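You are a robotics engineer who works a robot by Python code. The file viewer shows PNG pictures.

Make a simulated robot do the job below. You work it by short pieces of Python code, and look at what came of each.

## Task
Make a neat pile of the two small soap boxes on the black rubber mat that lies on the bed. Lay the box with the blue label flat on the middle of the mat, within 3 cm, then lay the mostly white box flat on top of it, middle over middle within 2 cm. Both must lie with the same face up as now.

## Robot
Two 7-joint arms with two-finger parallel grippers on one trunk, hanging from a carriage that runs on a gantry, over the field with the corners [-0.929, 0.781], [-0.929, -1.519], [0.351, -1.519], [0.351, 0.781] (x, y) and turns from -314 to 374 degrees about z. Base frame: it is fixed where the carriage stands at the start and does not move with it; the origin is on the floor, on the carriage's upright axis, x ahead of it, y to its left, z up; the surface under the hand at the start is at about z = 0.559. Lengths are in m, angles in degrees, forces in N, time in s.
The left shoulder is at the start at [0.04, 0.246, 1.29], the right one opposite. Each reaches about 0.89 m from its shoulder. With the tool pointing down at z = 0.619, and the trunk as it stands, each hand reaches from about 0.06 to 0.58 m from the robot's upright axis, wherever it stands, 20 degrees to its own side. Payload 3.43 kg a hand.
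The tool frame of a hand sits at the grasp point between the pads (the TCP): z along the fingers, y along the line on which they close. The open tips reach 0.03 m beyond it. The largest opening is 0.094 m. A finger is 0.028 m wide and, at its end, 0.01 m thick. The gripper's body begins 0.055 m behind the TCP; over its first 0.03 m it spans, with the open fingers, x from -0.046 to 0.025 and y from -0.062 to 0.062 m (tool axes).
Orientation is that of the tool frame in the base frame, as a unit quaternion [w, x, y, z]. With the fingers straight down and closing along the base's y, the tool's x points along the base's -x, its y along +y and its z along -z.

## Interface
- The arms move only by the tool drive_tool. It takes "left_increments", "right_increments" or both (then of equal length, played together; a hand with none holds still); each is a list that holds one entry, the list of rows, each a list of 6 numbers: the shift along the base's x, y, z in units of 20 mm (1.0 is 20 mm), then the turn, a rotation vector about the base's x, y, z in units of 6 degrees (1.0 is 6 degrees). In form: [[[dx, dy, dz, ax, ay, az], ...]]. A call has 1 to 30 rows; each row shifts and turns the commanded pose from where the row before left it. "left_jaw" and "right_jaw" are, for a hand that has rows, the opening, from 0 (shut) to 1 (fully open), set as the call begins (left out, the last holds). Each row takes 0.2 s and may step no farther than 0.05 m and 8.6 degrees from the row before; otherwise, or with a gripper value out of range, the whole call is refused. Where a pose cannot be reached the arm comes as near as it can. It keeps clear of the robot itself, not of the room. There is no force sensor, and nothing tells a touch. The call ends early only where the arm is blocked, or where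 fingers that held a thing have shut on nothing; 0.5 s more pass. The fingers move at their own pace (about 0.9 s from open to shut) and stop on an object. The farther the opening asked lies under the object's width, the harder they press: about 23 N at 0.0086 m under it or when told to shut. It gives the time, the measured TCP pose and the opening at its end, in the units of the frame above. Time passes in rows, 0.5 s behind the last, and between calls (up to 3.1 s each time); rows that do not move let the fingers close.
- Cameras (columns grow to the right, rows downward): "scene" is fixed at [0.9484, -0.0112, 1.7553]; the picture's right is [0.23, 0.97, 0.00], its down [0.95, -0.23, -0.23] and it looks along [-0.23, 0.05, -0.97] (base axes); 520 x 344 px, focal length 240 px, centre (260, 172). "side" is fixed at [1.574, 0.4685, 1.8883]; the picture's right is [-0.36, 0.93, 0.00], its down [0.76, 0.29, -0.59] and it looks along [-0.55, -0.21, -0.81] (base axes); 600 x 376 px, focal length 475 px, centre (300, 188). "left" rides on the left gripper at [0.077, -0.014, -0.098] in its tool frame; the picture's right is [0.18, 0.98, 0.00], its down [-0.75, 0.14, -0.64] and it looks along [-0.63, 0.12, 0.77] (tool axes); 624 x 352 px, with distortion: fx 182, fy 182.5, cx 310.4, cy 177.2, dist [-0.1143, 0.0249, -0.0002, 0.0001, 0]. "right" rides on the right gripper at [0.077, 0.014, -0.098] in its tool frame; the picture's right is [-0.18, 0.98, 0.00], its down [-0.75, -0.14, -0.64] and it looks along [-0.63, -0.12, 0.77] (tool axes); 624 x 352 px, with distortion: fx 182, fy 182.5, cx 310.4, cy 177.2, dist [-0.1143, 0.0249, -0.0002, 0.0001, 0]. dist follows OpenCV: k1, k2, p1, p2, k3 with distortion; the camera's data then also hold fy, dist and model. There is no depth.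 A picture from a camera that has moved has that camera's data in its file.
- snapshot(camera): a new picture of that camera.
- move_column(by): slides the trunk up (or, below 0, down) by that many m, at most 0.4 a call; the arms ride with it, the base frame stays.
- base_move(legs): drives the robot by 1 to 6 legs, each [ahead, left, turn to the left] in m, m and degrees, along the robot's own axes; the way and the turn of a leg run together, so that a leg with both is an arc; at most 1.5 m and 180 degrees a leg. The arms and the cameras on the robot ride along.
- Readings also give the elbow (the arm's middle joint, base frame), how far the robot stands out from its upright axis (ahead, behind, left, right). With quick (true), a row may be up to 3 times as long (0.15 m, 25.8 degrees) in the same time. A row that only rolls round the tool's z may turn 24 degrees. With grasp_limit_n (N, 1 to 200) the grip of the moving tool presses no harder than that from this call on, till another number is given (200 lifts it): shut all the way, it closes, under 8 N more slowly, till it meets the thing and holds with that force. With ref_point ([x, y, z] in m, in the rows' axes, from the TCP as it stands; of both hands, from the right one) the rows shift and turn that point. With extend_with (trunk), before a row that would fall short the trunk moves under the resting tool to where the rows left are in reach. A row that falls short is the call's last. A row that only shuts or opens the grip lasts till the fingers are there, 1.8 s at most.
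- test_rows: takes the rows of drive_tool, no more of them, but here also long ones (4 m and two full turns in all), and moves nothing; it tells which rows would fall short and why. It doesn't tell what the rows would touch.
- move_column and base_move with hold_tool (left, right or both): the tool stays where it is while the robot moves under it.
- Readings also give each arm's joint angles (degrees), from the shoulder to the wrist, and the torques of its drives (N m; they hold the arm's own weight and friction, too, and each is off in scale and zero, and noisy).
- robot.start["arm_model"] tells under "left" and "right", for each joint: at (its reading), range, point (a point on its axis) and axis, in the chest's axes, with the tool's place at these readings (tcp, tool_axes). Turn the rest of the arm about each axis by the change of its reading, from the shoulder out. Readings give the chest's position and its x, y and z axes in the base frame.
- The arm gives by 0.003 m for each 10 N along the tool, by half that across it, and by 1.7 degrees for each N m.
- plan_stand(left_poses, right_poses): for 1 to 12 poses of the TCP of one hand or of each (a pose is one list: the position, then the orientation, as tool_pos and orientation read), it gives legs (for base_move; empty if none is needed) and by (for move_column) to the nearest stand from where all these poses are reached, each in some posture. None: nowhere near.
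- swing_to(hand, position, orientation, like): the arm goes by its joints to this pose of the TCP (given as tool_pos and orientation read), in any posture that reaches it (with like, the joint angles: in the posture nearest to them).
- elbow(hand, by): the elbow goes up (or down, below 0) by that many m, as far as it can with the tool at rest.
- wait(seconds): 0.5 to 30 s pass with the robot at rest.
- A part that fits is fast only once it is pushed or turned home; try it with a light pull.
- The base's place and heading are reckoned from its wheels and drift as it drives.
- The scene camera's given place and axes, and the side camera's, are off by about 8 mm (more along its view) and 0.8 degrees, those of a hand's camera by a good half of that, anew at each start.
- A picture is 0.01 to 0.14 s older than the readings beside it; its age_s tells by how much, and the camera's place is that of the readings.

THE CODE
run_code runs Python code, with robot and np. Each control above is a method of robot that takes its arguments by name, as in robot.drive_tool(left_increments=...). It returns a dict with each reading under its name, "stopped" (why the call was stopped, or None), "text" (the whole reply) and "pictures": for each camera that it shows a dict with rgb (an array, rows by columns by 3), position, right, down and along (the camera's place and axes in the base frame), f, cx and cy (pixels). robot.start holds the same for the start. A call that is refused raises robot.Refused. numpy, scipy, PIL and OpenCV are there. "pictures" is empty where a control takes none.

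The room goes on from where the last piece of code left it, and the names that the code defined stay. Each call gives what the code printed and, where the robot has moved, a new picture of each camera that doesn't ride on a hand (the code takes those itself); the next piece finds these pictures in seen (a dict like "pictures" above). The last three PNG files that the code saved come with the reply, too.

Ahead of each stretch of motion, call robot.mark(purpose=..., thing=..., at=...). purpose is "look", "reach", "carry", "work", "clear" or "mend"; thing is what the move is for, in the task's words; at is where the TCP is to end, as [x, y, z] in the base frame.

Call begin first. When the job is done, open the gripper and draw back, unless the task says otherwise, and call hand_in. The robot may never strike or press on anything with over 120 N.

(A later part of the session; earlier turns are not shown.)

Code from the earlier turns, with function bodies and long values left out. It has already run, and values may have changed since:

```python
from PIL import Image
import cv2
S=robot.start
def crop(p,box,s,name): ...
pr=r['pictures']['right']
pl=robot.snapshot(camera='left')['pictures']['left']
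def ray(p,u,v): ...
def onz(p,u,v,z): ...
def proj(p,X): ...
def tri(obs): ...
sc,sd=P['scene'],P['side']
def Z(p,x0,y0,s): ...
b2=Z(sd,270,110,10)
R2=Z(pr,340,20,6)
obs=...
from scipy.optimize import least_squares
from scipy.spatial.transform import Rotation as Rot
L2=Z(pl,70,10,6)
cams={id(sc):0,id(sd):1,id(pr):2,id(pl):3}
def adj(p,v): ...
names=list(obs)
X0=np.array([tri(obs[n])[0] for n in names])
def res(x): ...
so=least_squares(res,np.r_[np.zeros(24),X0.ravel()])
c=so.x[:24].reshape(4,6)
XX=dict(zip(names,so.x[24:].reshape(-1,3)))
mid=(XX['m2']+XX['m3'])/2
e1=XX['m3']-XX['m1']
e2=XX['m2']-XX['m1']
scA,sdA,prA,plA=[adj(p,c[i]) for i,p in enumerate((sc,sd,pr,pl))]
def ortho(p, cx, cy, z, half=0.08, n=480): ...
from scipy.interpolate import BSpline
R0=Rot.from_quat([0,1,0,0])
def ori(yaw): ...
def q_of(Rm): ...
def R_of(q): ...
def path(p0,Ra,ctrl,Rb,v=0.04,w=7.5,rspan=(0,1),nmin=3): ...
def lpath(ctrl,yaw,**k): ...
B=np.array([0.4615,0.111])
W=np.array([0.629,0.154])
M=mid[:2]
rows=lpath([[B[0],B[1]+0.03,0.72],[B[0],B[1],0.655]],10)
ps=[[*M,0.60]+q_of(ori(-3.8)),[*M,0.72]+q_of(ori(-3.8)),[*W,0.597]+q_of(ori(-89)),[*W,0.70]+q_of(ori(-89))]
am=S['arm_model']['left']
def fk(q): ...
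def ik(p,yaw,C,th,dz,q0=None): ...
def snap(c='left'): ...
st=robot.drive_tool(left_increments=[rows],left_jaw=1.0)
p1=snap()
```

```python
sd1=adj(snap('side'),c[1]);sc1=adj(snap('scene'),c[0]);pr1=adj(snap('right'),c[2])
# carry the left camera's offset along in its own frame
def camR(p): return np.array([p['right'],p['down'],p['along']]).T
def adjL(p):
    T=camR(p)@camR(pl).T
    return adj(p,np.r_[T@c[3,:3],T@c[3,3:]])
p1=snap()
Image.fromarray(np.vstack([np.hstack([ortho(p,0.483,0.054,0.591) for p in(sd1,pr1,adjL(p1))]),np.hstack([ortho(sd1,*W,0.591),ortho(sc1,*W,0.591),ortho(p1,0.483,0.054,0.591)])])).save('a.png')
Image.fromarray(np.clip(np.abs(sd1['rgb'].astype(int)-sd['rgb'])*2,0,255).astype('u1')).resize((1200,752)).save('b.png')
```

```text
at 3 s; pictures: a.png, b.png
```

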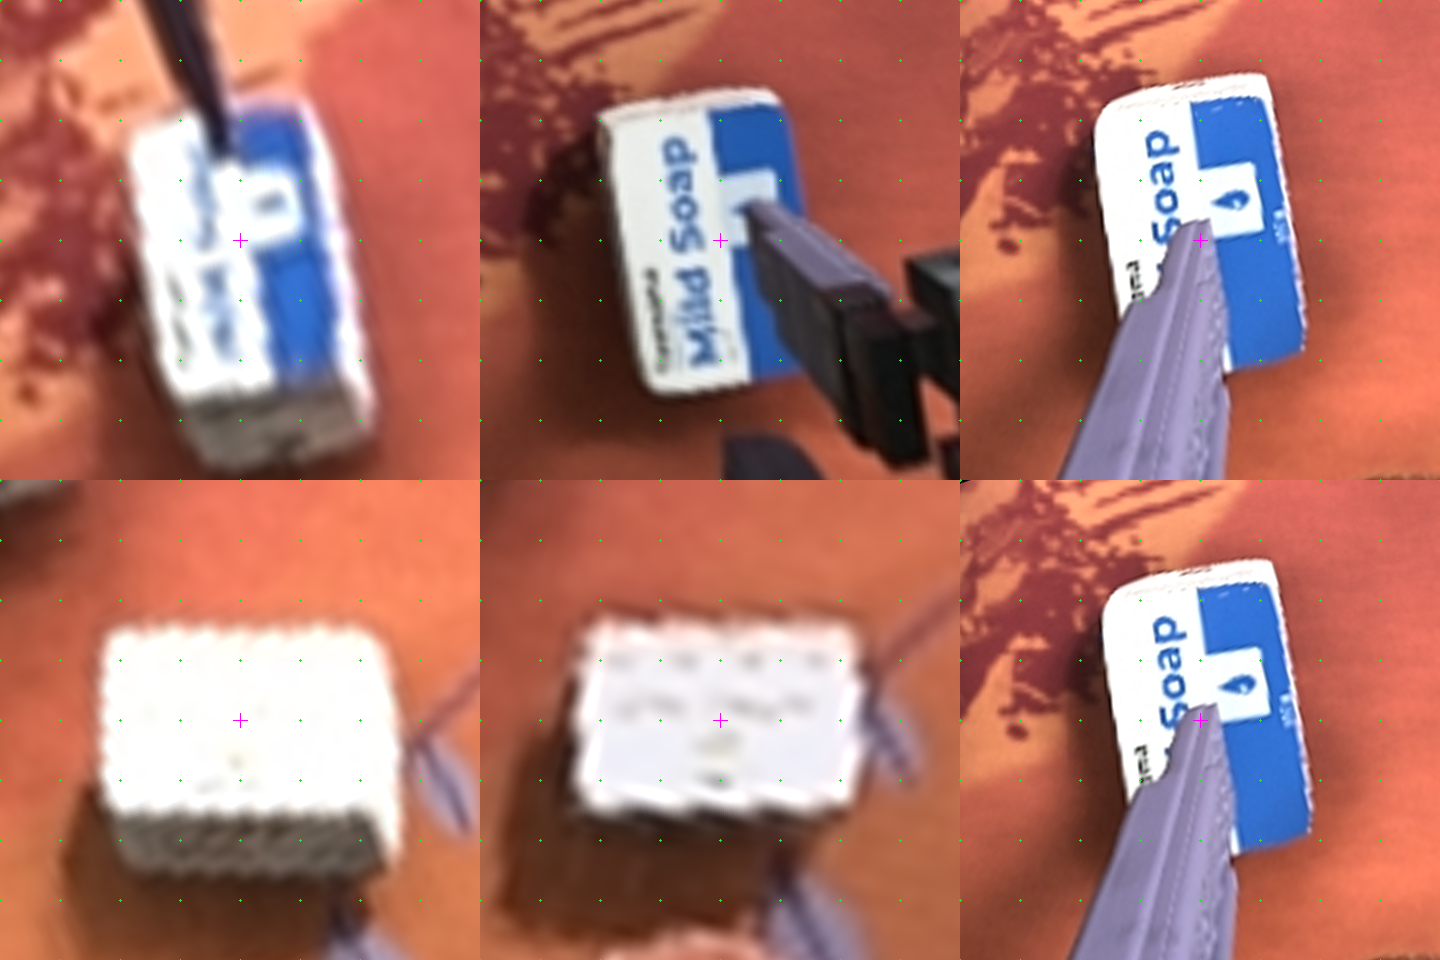

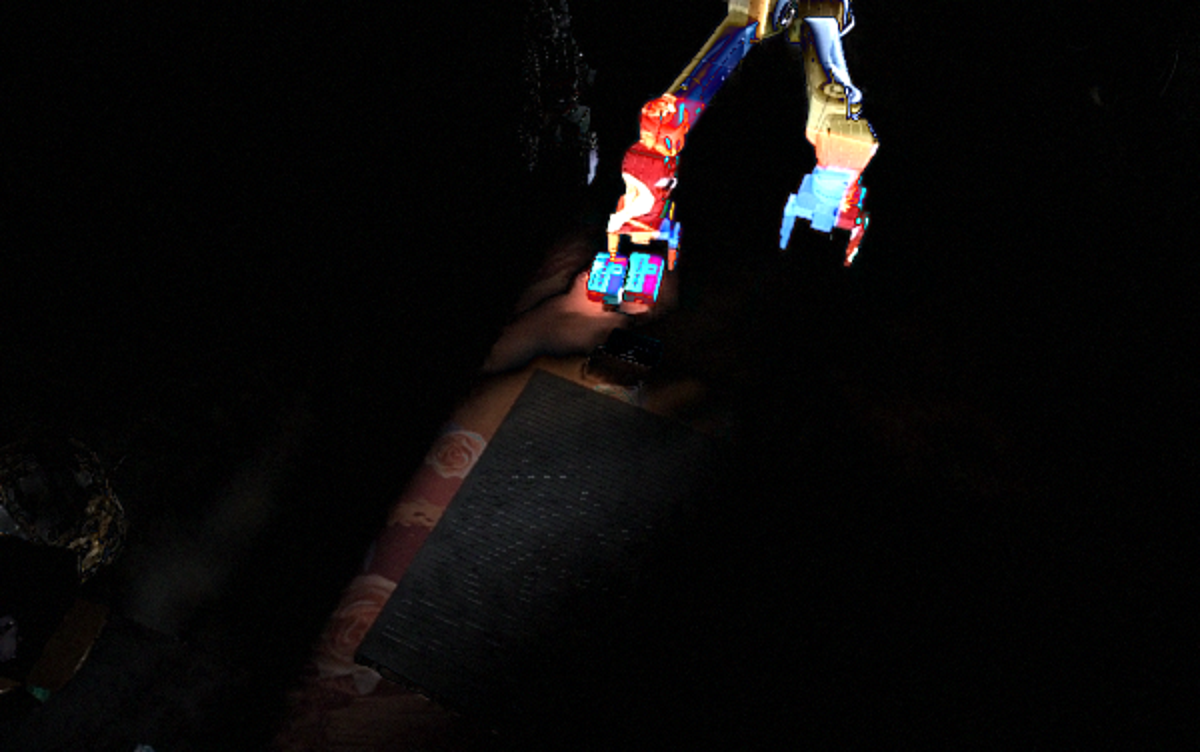

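```python
B=np.array([0.483,0.0525])
rows=lpath([[B[0],B[1],0.657],[B[0],B[1],0.638]],9,v=0.025,nmin=4)
n=len(rows)
pR=np.array(st['right_tool_pos']);RR=R_of(st['right_orientation'])
rr=path(pR,RR,[pR+[0,-0.09,0]],RR,nmin=n)
print(n,len(rr))
t=robot.test_rows(left_increments=[rows+[[0,0,-2.1,0,0,0]]],right_increments=[rr+[[0]*6]])['text'];print(t)
if t.startswith('every'):
    robot.mark(purpose='reach',thing='soap box with the blue label',at=[B[0],B[1],0.596])
    st=robot.drive_tool(left_increments=[rows],right_increments=[rr])
    print(st['text'])
    p2=snap();crop(p2,(0,0,624,352),2,'a.png')
    Image.fromarray(ortho(p2,B[0],B[1],0.591,n=800)).save('b.png')
```

```text
4 4
every row is in reach
time: 4.5
left_tool_pos: [0.4839, 0.0555, 0.635]
left_orientation: [0.002, -0.079, 0.997, -0.001]
left_width: 0.0941
left_joint angles: [20.7, -8.7, -21.7, 46.0, 0.0, -68.1, 32.3]
left_joint torques: [19.45, -4.09, 0.34, 10.39, -0.14, -0.11, 0.03]
left_elbow: [0.1864, 0.1839, 0.9885]
right_tool_pos: [0.4612, -0.1371, 0.8145]
right_orientation: [0.0, 0.0, 1.0, 0.001]
right_width: 0.0939
right_joint angles: [7.1, -3.5, -11.1, 94.7, -9.3, -102.5, 20.5]
right_joint torques: [13.57, -2.82, -0.49, 7.89, 0.02, 0.05, 0.02]
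right_elbow: [0.1115, -0.2165, 0.9583]
left joints allow a turn about the tool's z of: [340.0, -10.0]
right joints allow a turn about the tool's z of: [210.0, -10.0]
trunk travel left (down, up): [-0.443, 0.338]
robot x, y, heading: [0.0016, 0.0004, -0.1]
stands out: [0.533, 0.094, 0.312, 0.307]
chest position: [0.0005, 0.0001, 1.2903]
chest axes: [[1.0, 0.0001, -0.0001], [-0.0001, 1.0, 0.0001], [0.0001, -0.0001, 1.0]]
at 5 s; pictures: scene, side, a.png, b.png
```

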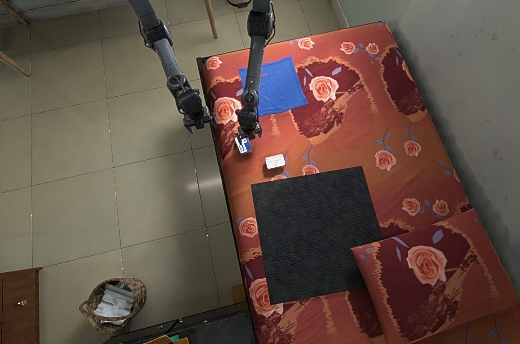

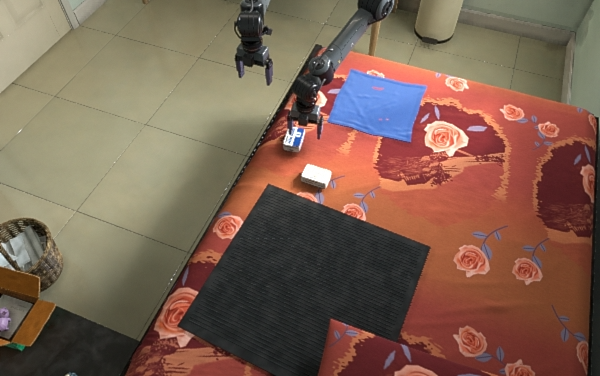

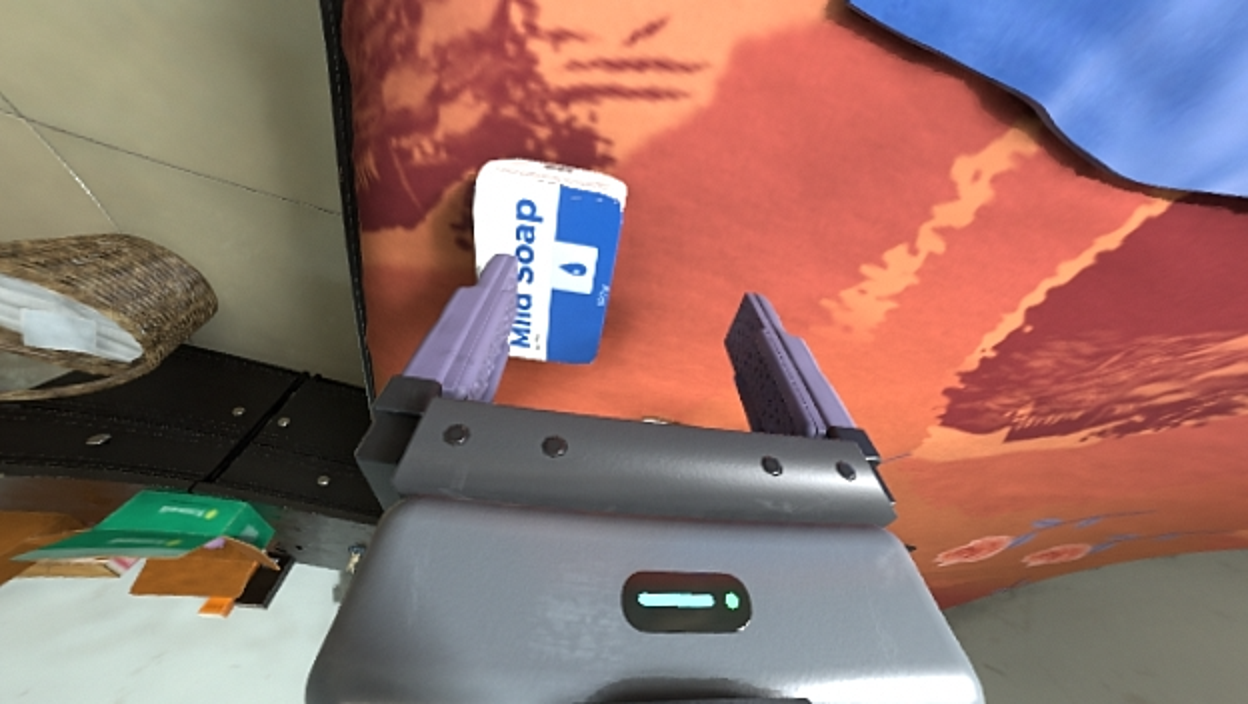

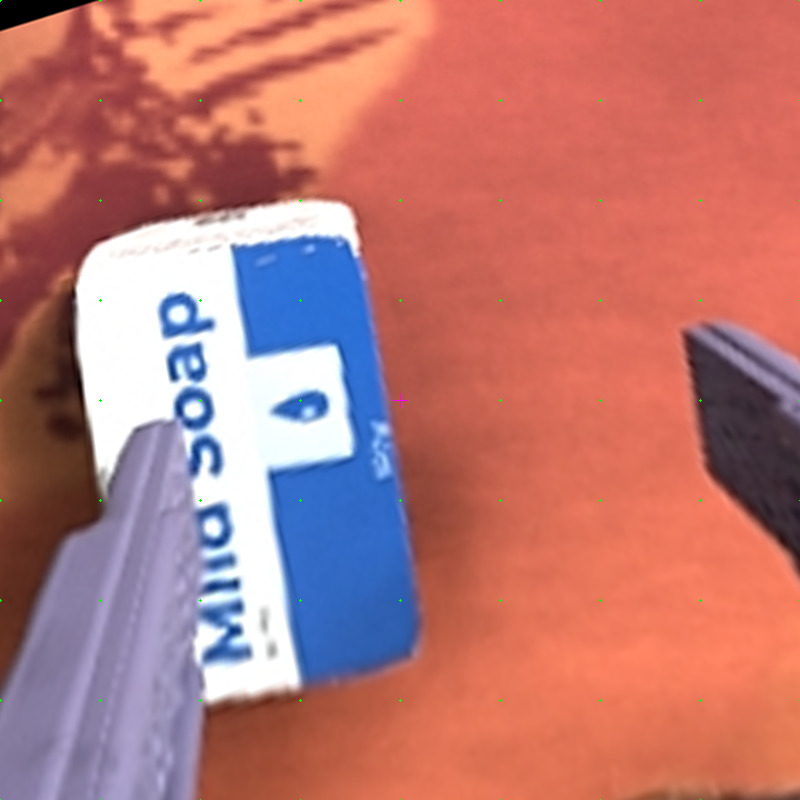

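```python
r=robot.snapshot(camera='left');print(r.get('time'),r['text'])
p3=r['pictures']['left'];sd1=adj(snap('side'),c[1]);pr1=adj(snap('right'),c[2]);sc1=adj(snap('scene'),c[0])
print(p3['position'],p2['position'],p3['age_s'],p2['age_s'])
Image.fromarray(np.vstack([np.hstack([ortho(p,0.497,0.021,0.591) for p in(p2,p3,adjL(p3))]),np.hstack([ortho(p,0.497,0.021,0.591) for p in(sd1,pr1,sc1)])])).save('a.png')
crop(pr1,(0,0,624,352),2,'b.png')
```

```text
None taken
[0.4092 0.0283 0.7337] [0.4092 0.0283 0.7337] 0.028 0.028
at 5 s; pictures: a.png, b.png
```

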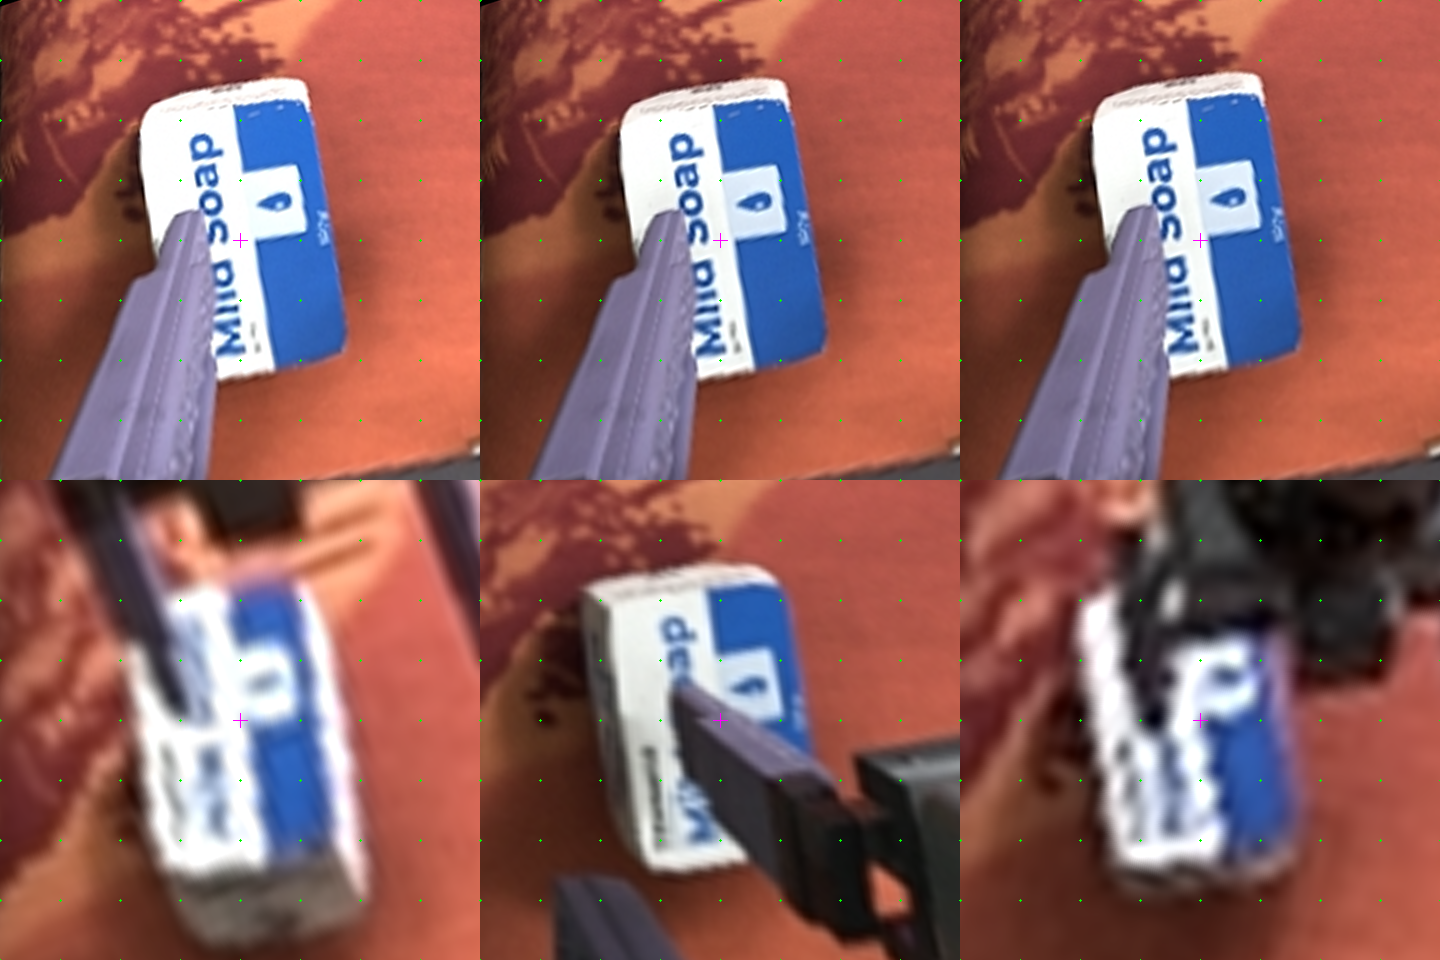

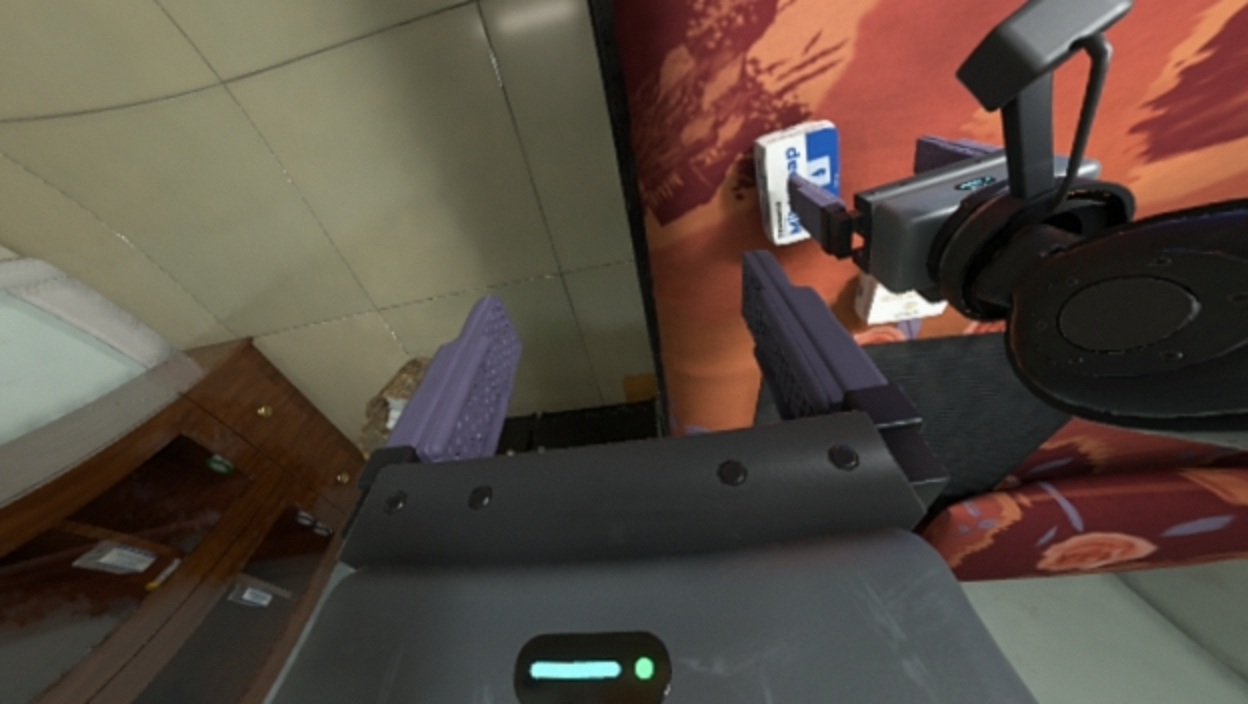

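```python
st=robot.wait(seconds=0.5);print(st['time'],st['left_tool_pos'])
p4=snap()
Image.fromarray(np.hstack([ortho(p,0.497,0.021,0.591) for p in(p3,p4)])).save('a.png')
B=np.array([0.496,0.019])
rows=lpath([[B[0],B[1],0.638],[B[0],B[1],0.63],[B[0],B[1],0.596]],8.5,v=0.02,nmin=4)
print(np.array(rows))
print(robot.test_rows(left_increments=[rows])['text'])
```

```text
5.0 [0.4839, 0.0554, 0.635]
[[ 0.0866 -0.2606  0.0204  0.0012  0.0028 -0.0067]
 [ 0.2602 -0.7828  0.0416  0.0035  0.0085 -0.02  ]
 [ 0.2554 -0.7684 -0.0866  0.0035  0.0085 -0.02  ]
 [ 0.0028 -0.0083 -0.8241  0.0035  0.0085 -0.02  ]
 [ 0.     -0.     -0.826   0.0035  0.0085 -0.02  ]
 [ 0.      0.     -0.2753  0.0012  0.0028 -0.0067]]
left hand would fall short: row 5, 6 (row 5: the arm is stretched; short by 0.011 m and 0.0 degrees; the last pose is in reach with the trunk moved by -0.1 m; with extend_with the robot looks for a place from which the rows are in reach)
at 5 s; pictures: scene, side, a.png
```

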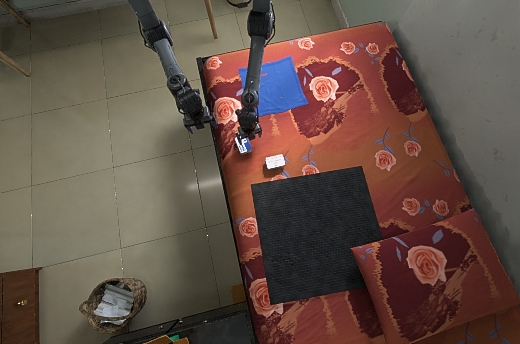

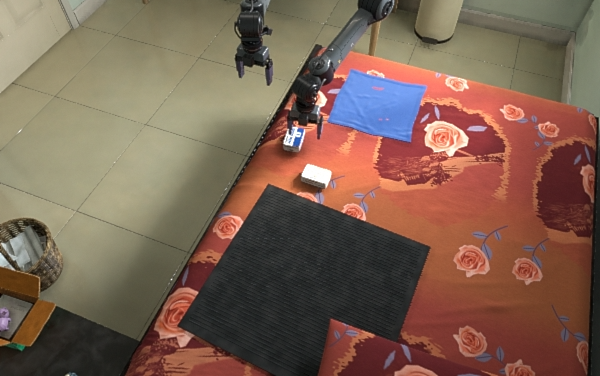

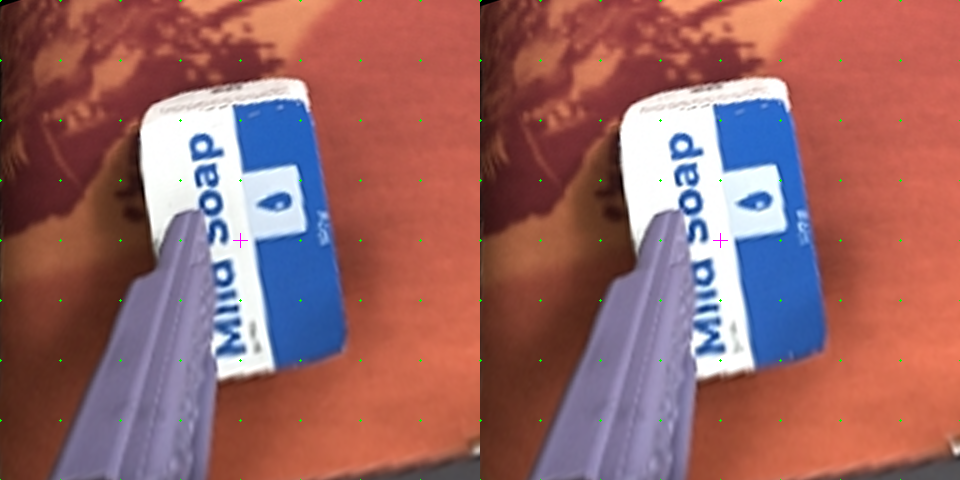

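```python
rows=lpath([[B[0],B[1],0.637]],8.5,v=0.02,nmin=3)
robot.mark(purpose='reach',thing='soap box with the blue label',at=[B[0],B[1],0.596])
st=robot.drive_tool(left_increments=[rows]);print(st['text'])
p5=snap();crop(p5,(0,0,624,352),2,'a.png')
sd1=adj(snap('side'),c[1])
Image.fromarray(np.hstack([ortho(p,*B,0.591) for p in(p5,adjL(p5),sd1)])).save('b.png')
```

```text
time: 6.1
left_tool_pos: [0.4933, 0.0172, 0.6386]
left_orientation: [0.001, -0.074, 0.997, -0.002]
left_width: 0.0941
left_joint angles: [26.9, -13.3, -22.9, 34.8, 1.5, -64.4, 33.4]
left_joint torques: [22.25, -5.53, 0.51, 9.75, -0.23, 0.13, 0.07]
left_elbow: [0.2121, 0.1592, 1.0108]
right_tool_pos: [0.4614, -0.1371, 0.8146]
right_orientation: [0.0, 0.0, 1.0, 0.0]
right_width: 0.0939
right_joint angles: [7.1, -3.4, -11.3, 94.6, -9.2, -102.5, 20.6]
right_joint torques: [12.81, -3.99, 0.06, 8.16, -0.09, 0.03, -0.05]
right_elbow: [0.113, -0.2205, 0.9555]
left joints allow a turn about the tool's z of: [250.0, 0.0]
trunk travel left (down, up): [-0.443, 0.338]
robot x, y, heading: [0.0016, 0.0004, -0.1]
stands out: [0.545, 0.094, 0.315, 0.307]
chest position: [0.0006, -0.0002, 1.2903]
chest axes: [[1.0, 0.0, -0.0001], [0.0, 1.0, -0.0001], [0.0001, 0.0001, 1.0]]
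at 6 s; pictures: scene, side, a.png, b.png
```

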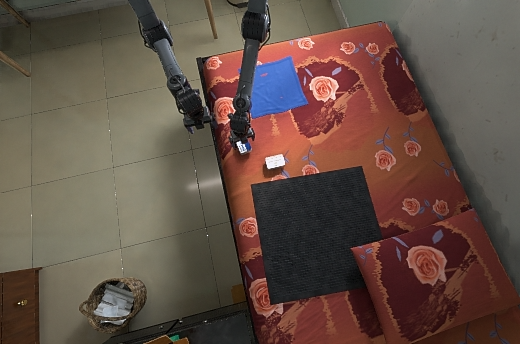

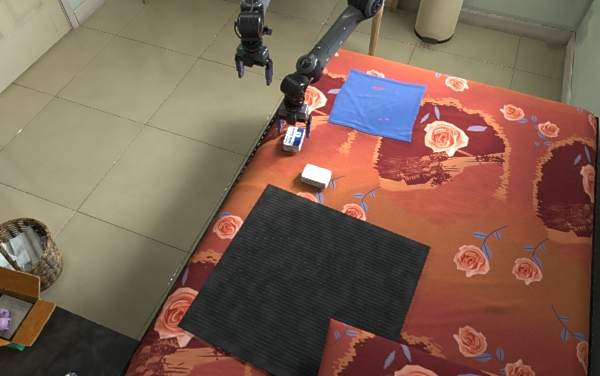

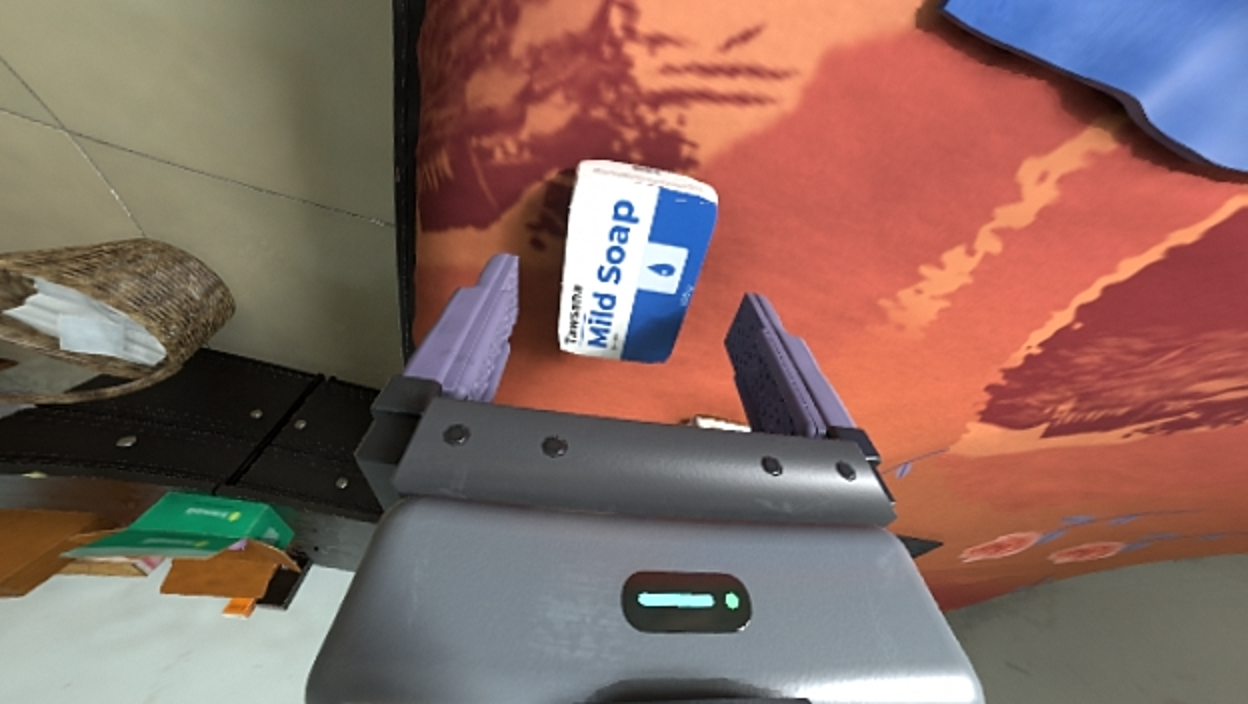

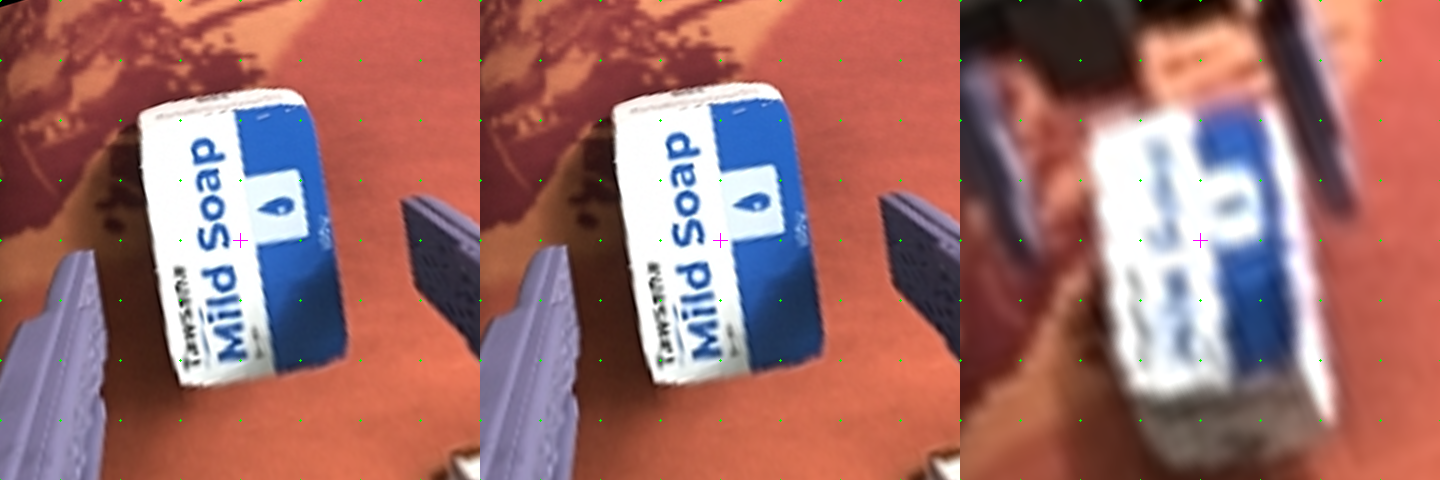

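```python
st=robot.move_column(by=-0.043);print(st['text'])
p6=snap();crop(p6,(0,0,624,352),2,'a.png')
```

```text
time: 7.2
left_tool_pos: [0.495, 0.0168, 0.5947]
left_orientation: [0.001, -0.074, 0.997, -0.003]
left_width: 0.0941
left_joint angles: [27.1, -13.4, -22.6, 34.5, 1.8, -64.2, 33.0]
left_joint torques: [22.08, -5.58, 0.42, 9.45, -0.14, 0.1, 0.04]
left_elbow: [0.2162, 0.1582, 0.9671]
right_tool_pos: [0.4621, -0.1373, 0.7721]
right_orientation: [0.0, 0.0, 1.0, 0.0]
right_width: 0.0939
right_joint angles: [7.0, -3.6, -11.0, 94.7, -10.0, -102.4, 21.1]
right_joint torques: [12.29, -2.84, -0.19, 8.06, -0.12, 0.12, -0.03]
right_elbow: [0.111, -0.2187, 0.916]
trunk travel left (down, up): [-0.4, 0.381]
robot x, y, heading: [0.0016, 0.0004, -0.1]
stands out: [0.546, 0.094, 0.315, 0.307]
chest position: [-0.0004, 0.0003, 1.247]
chest axes: [[1.0, 0.0, 0.0001], [0.0, 1.0, -0.0001], [-0.0001, 0.0001, 1.0]]
at 7 s; pictures: scene, side, a.png
```

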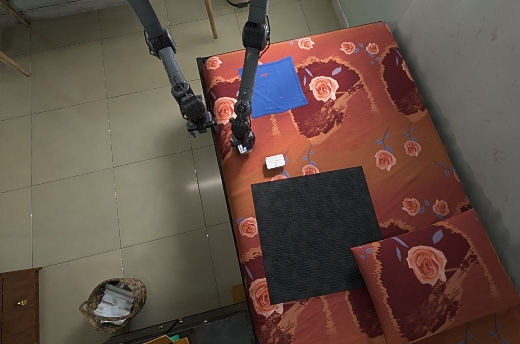

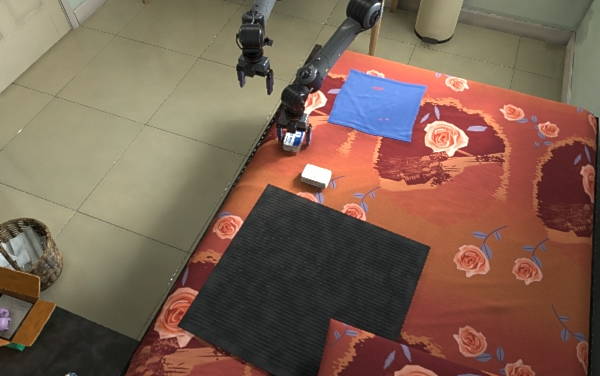

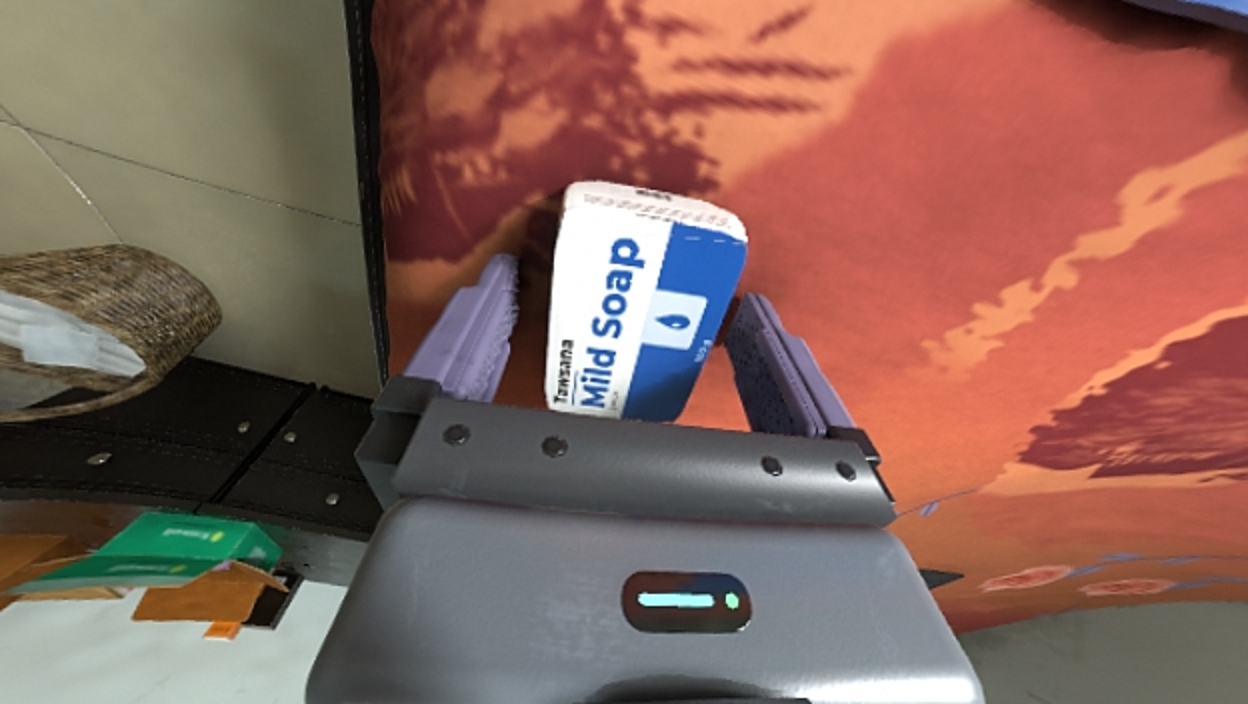

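```python
st=robot.drive_tool(left_increments=[[[0]*6]],left_jaw=0.0,grasp_limit_n=15)
print(st['stopped'],st['left_width'],st['left_tool_pos']);gB=np.array(st['left_tool_pos'])
pg=snap()
if 0.045<st['left_width']<0.07:
    rows=lpath([[gB[0],gB[1],0.675],[0.54,0.12,0.685]],17,v=0.035,rspan=(0.25,1))
    t=robot.test_rows(left_increments=[rows])['text'];print(t)
    if t.startswith('every'):
        robot.mark(purpose='carry',thing='soap box with the blue label',at=[M[0],M[1],0.598])
        st=robot.drive_tool(left_increments=[rows]);print(st['text'])
p7=snap();Image.fromarray(np.vstack([pg['rgb'],p7['rgb']])).resize((936,1056)).save('a.png')
```

```text
None 0.0657 [0.4948, 0.0166, 0.5947]
every row is in reach
time: 10.5
left_tool_pos: [0.5403, 0.1208, 0.6861]
left_orientation: [-0.001, -0.147, 0.989, -0.001]
left_width: 0.0656
left_joint angles: [22.3, -5.7, -12.9, 60.7, 1.3, -83.7, 29.6]
left_joint torques: [22.78, -2.41, -0.01, 11.87, -0.09, 0.13, 0.09]
left_elbow: [0.1975, 0.206, 0.9473]
right_tool_pos: [0.4606, -0.1373, 0.7714]
right_orientation: [0.0, 0.0, 1.0, 0.0]
right_width: 0.0939
right_joint angles: [7.0, -3.6, -11.0, 94.7, -10.0, -102.4, 21.1]
right_joint torques: [13.16, -3.14, -0.61, 8.51, -0.07, 0.03, -0.03]
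right_elbow: [0.111, -0.2187, 0.916]
left joints allow a turn about the tool's z of: [350.0, -90.0]
trunk travel left (down, up): [-0.4, 0.381]
robot x, y, heading: [0.0016, 0.0004, -0.1]
stands out: [0.589, 0.094, 0.309, 0.307]
chest position: [-0.0008, 0.0003, 1.247]
chest axes: [[1.0, 0.0, -0.0003], [0.0, 1.0, 0.0], [0.0003, 0.0, 1.0]]
at 10 s; pictures: scene, side, a.png
```

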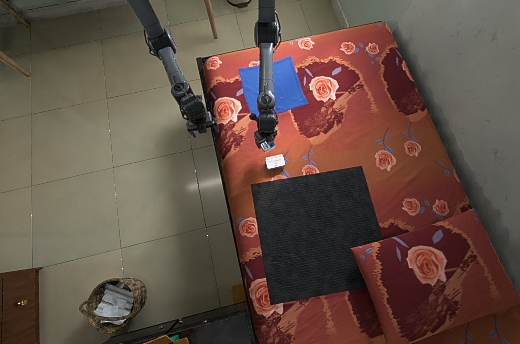

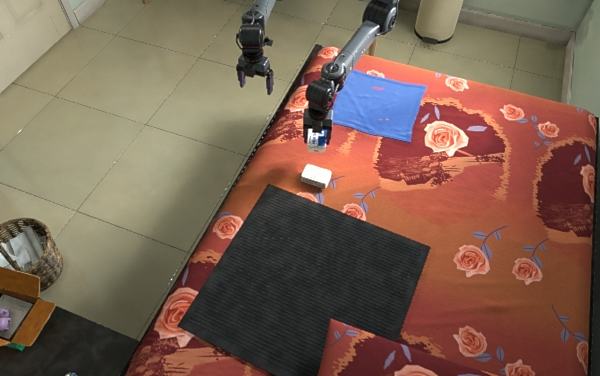

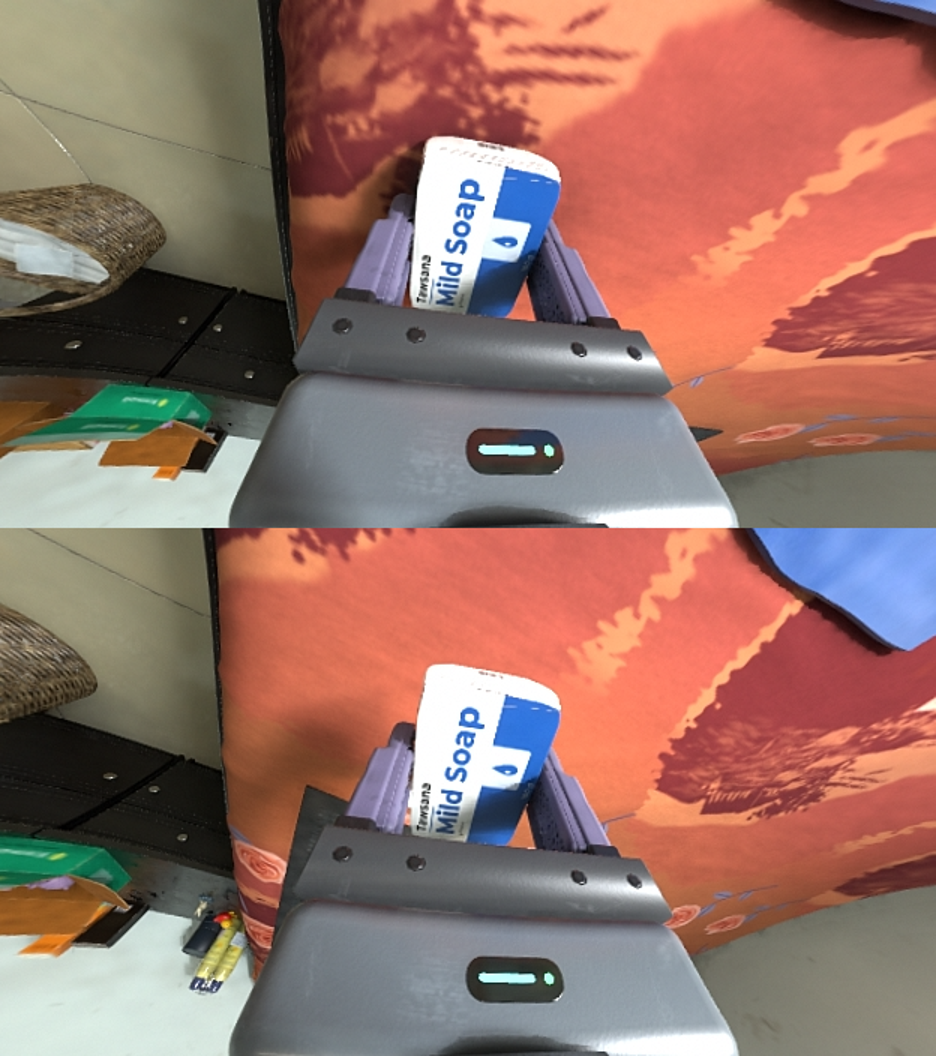

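```python
st=robot.base_move(legs=[[0.276,0.34,-25]]);print(st['text'])
p8=snap();crop(p8,(0,0,624,352),2,'a.png')
T=np.array(st['left_tool_pos'])
sd1=adj(snap('side'),c[1]);sc1=adj(snap('scene'),c[0])
Image.fromarray(np.hstack([ortho(p,T[0],T[1],T[2]-0.004) for p in(sd1,sc1,p8)])).save('b.png')
```

```text
time: 13.6
left_tool_pos: [0.8792, 0.1586, 0.6862]
left_orientation: [-0.002, 0.065, 0.998, 0.0]
left_width: 0.0656
left_joint angles: [22.3, -5.7, -12.9, 60.7, 1.3, -83.7, 29.6]
left_joint torques: [23.0, -2.69, 0.21, 11.92, -0.18, 0.03, 0.06]
left_elbow: [0.5985, 0.3756, 0.9479]
right_tool_pos: [0.6993, -0.0435, 0.7718]
right_orientation: [0.001, 0.211, 0.977, 0.0]
right_width: 0.0939
right_joint angles: [7.0, -3.5, -11.0, 94.7, -10.0, -102.4, 21.1]
right_joint torques: [12.63, -3.38, -0.23, 8.22, -0.06, 0.06, 0.01]
right_elbow: [0.3465, 0.0246, 0.9134]
trunk travel left (down, up): [-0.4, 0.381]
robot x, y, heading: [0.3332, 0.2691, -24.4]
stands out: [0.589, 0.094, 0.309, 0.307]
chest position: [0.3359, 0.272, 1.246]
chest axes: [[0.9109, -0.4127, -0.0002], [0.4127, 0.9109, 0.0], [0.0002, -0.0001, 1.0]]
at 14 s; pictures: scene, side, a.png, b.png
```

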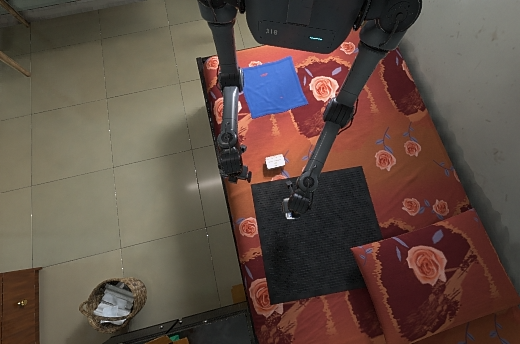

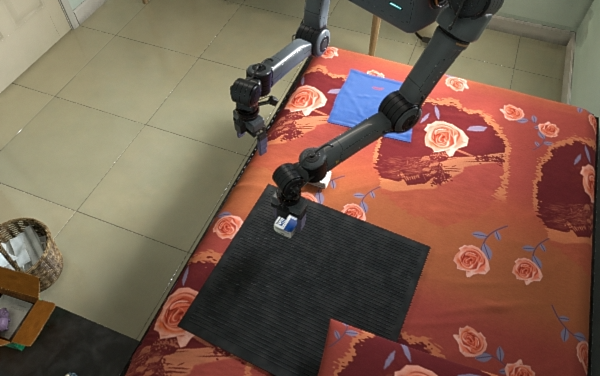

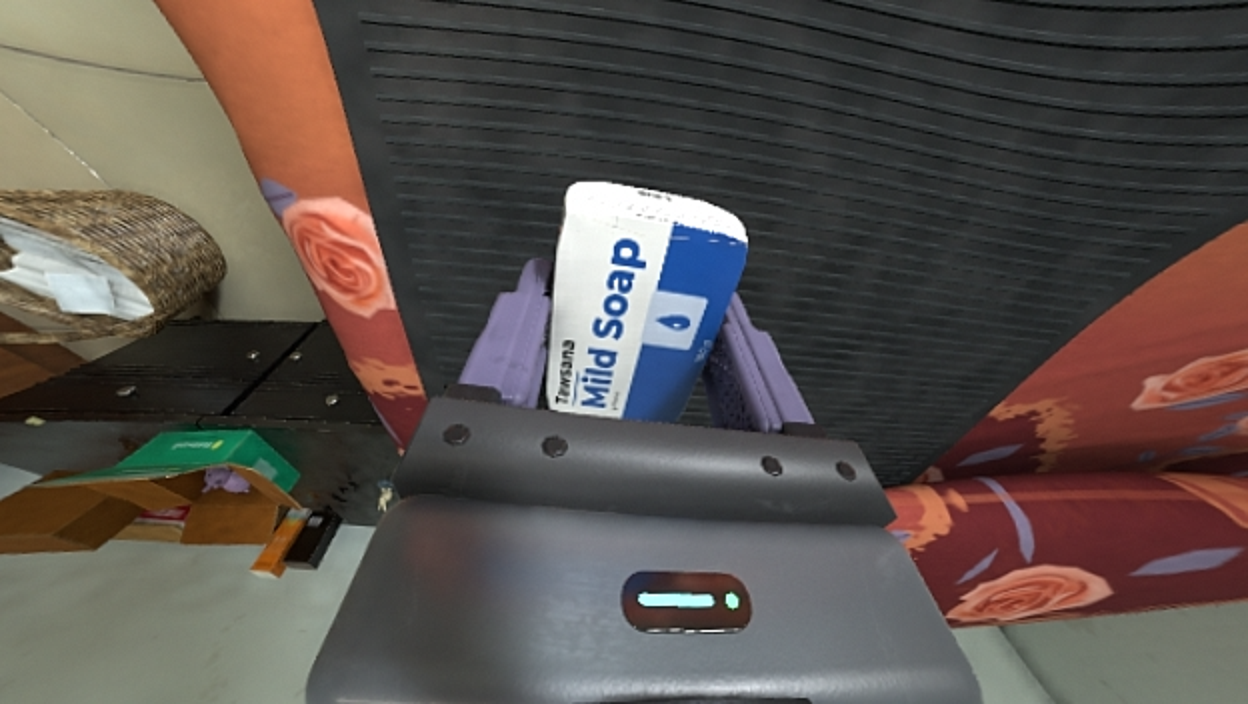

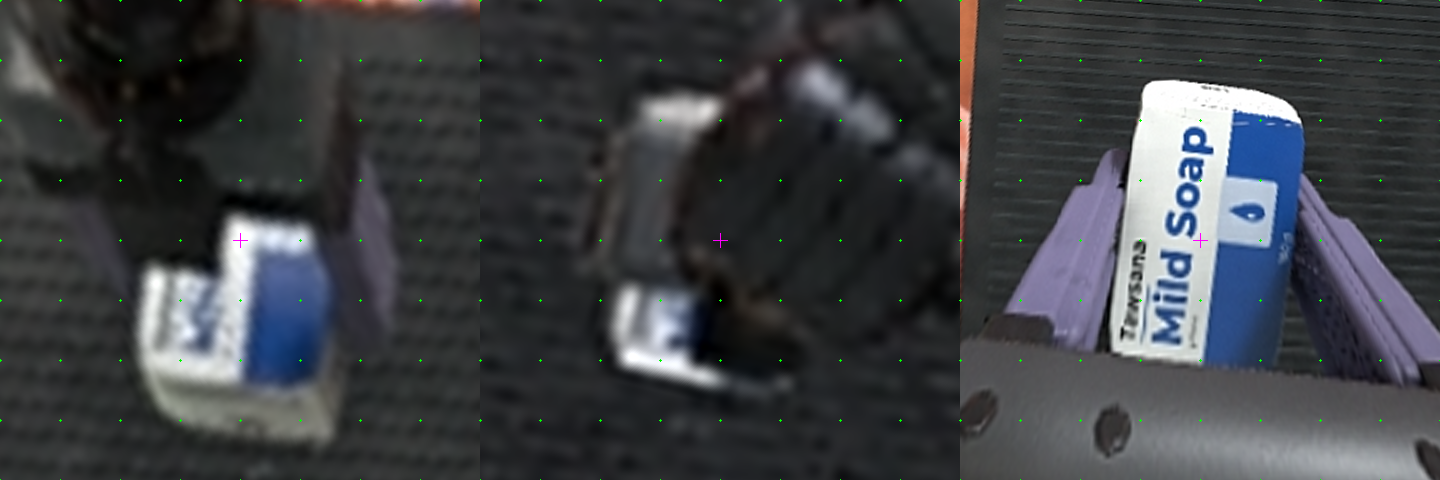

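```python
rows=lpath([[M[0]-0.001,M[1]+0.001,0.686]],-3.8,v=0.035)
t=robot.test_rows(left_increments=[rows])['text'];print(t)
if t.startswith('every'):
    st=robot.drive_tool(left_increments=[rows]);print(st['text'])
p9=snap();crop(p9,(0,0,624,352),2,'a.png')
sd1=adj(snap('side'),c[1]);sc1=adj(snap('scene'),c[0])
def matview(p,n=640,half=0.36,z=0.5595):
    g=(np.arange(n)+.5)/n*2*half-half
    U,V=np.meshgrid(g,g);a_=np.radians(-3.8)
    X=M[0]+V*np.cos(a_)-U*np.sin(a_);Y=M[1]+V*np.sin(a_)+U*np.cos(a_)
    uv=proj(p,np.stack([X,Y,np.full_like(X,z)],-1).reshape(-1,3))
    im=cv2.remap(p['rgb'],(uv[0]-.5).reshape(n,n).astype('f4'),(uv[1]-.5).reshape(n,n).astype('f4'),cv2.INTER_CUBIC).copy()
    k=n/2/half
    cv2.rectangle(im,(int(n/2-.29*k),int(n/2-.2783*k)),(int(n/2+.29*k),int(n/2+.2783*k)),(0,255,0),1)
    cv2.drawMarker(im,(n//2,n//2),(255,0,255),cv2.MARKER_CROSS,14)
    return im
Image.fromarray(np.hstack([matview(sd1),matview(sc1)])).save('b.png')
```

```text
every row is in reach
time: 15.5
left_tool_pos: [1.0056, 0.2785, 0.6847]
left_orientation: [-0.001, 0.035, 0.999, -0.001]
left_width: 0.0656
left_joint angles: [35.5, 2.9, 2.6, 41.0, -4.3, -76.5, 20.7]
left_joint torques: [27.73, 1.06, 0.24, 11.48, -0.11, -0.11, 0.09]
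left_elbow: [0.6857, 0.4055, 0.9897]
right_tool_pos: [0.6994, -0.0437, 0.7718]
right_orientation: [0.001, 0.211, 0.977, 0.0]
right_width: 0.0939
right_joint angles: [7.0, -3.5, -11.0, 94.7, -10.0, -102.4, 21.1]
right_joint torques: [13.08, -3.6, -0.23, 7.77, -0.08, 0.0, -0.01]
right_elbow: [0.3465, 0.0246, 0.9134]
left joints allow a turn about the tool's z of: [240.0, -210.0]
trunk travel left (down, up): [-0.4, 0.381]
robot x, y, heading: [0.3333, 0.2692, -24.4]
stands out: [0.654, 0.094, 0.336, 0.307]
chest position: [0.336, 0.2719, 1.246]
chest axes: [[0.9108, -0.4128, -0.0001], [0.4128, 0.9108, -0.0001], [0.0001, 0.0, 1.0]]
at 15 s; pictures: scene, side, a.png, b.png
```

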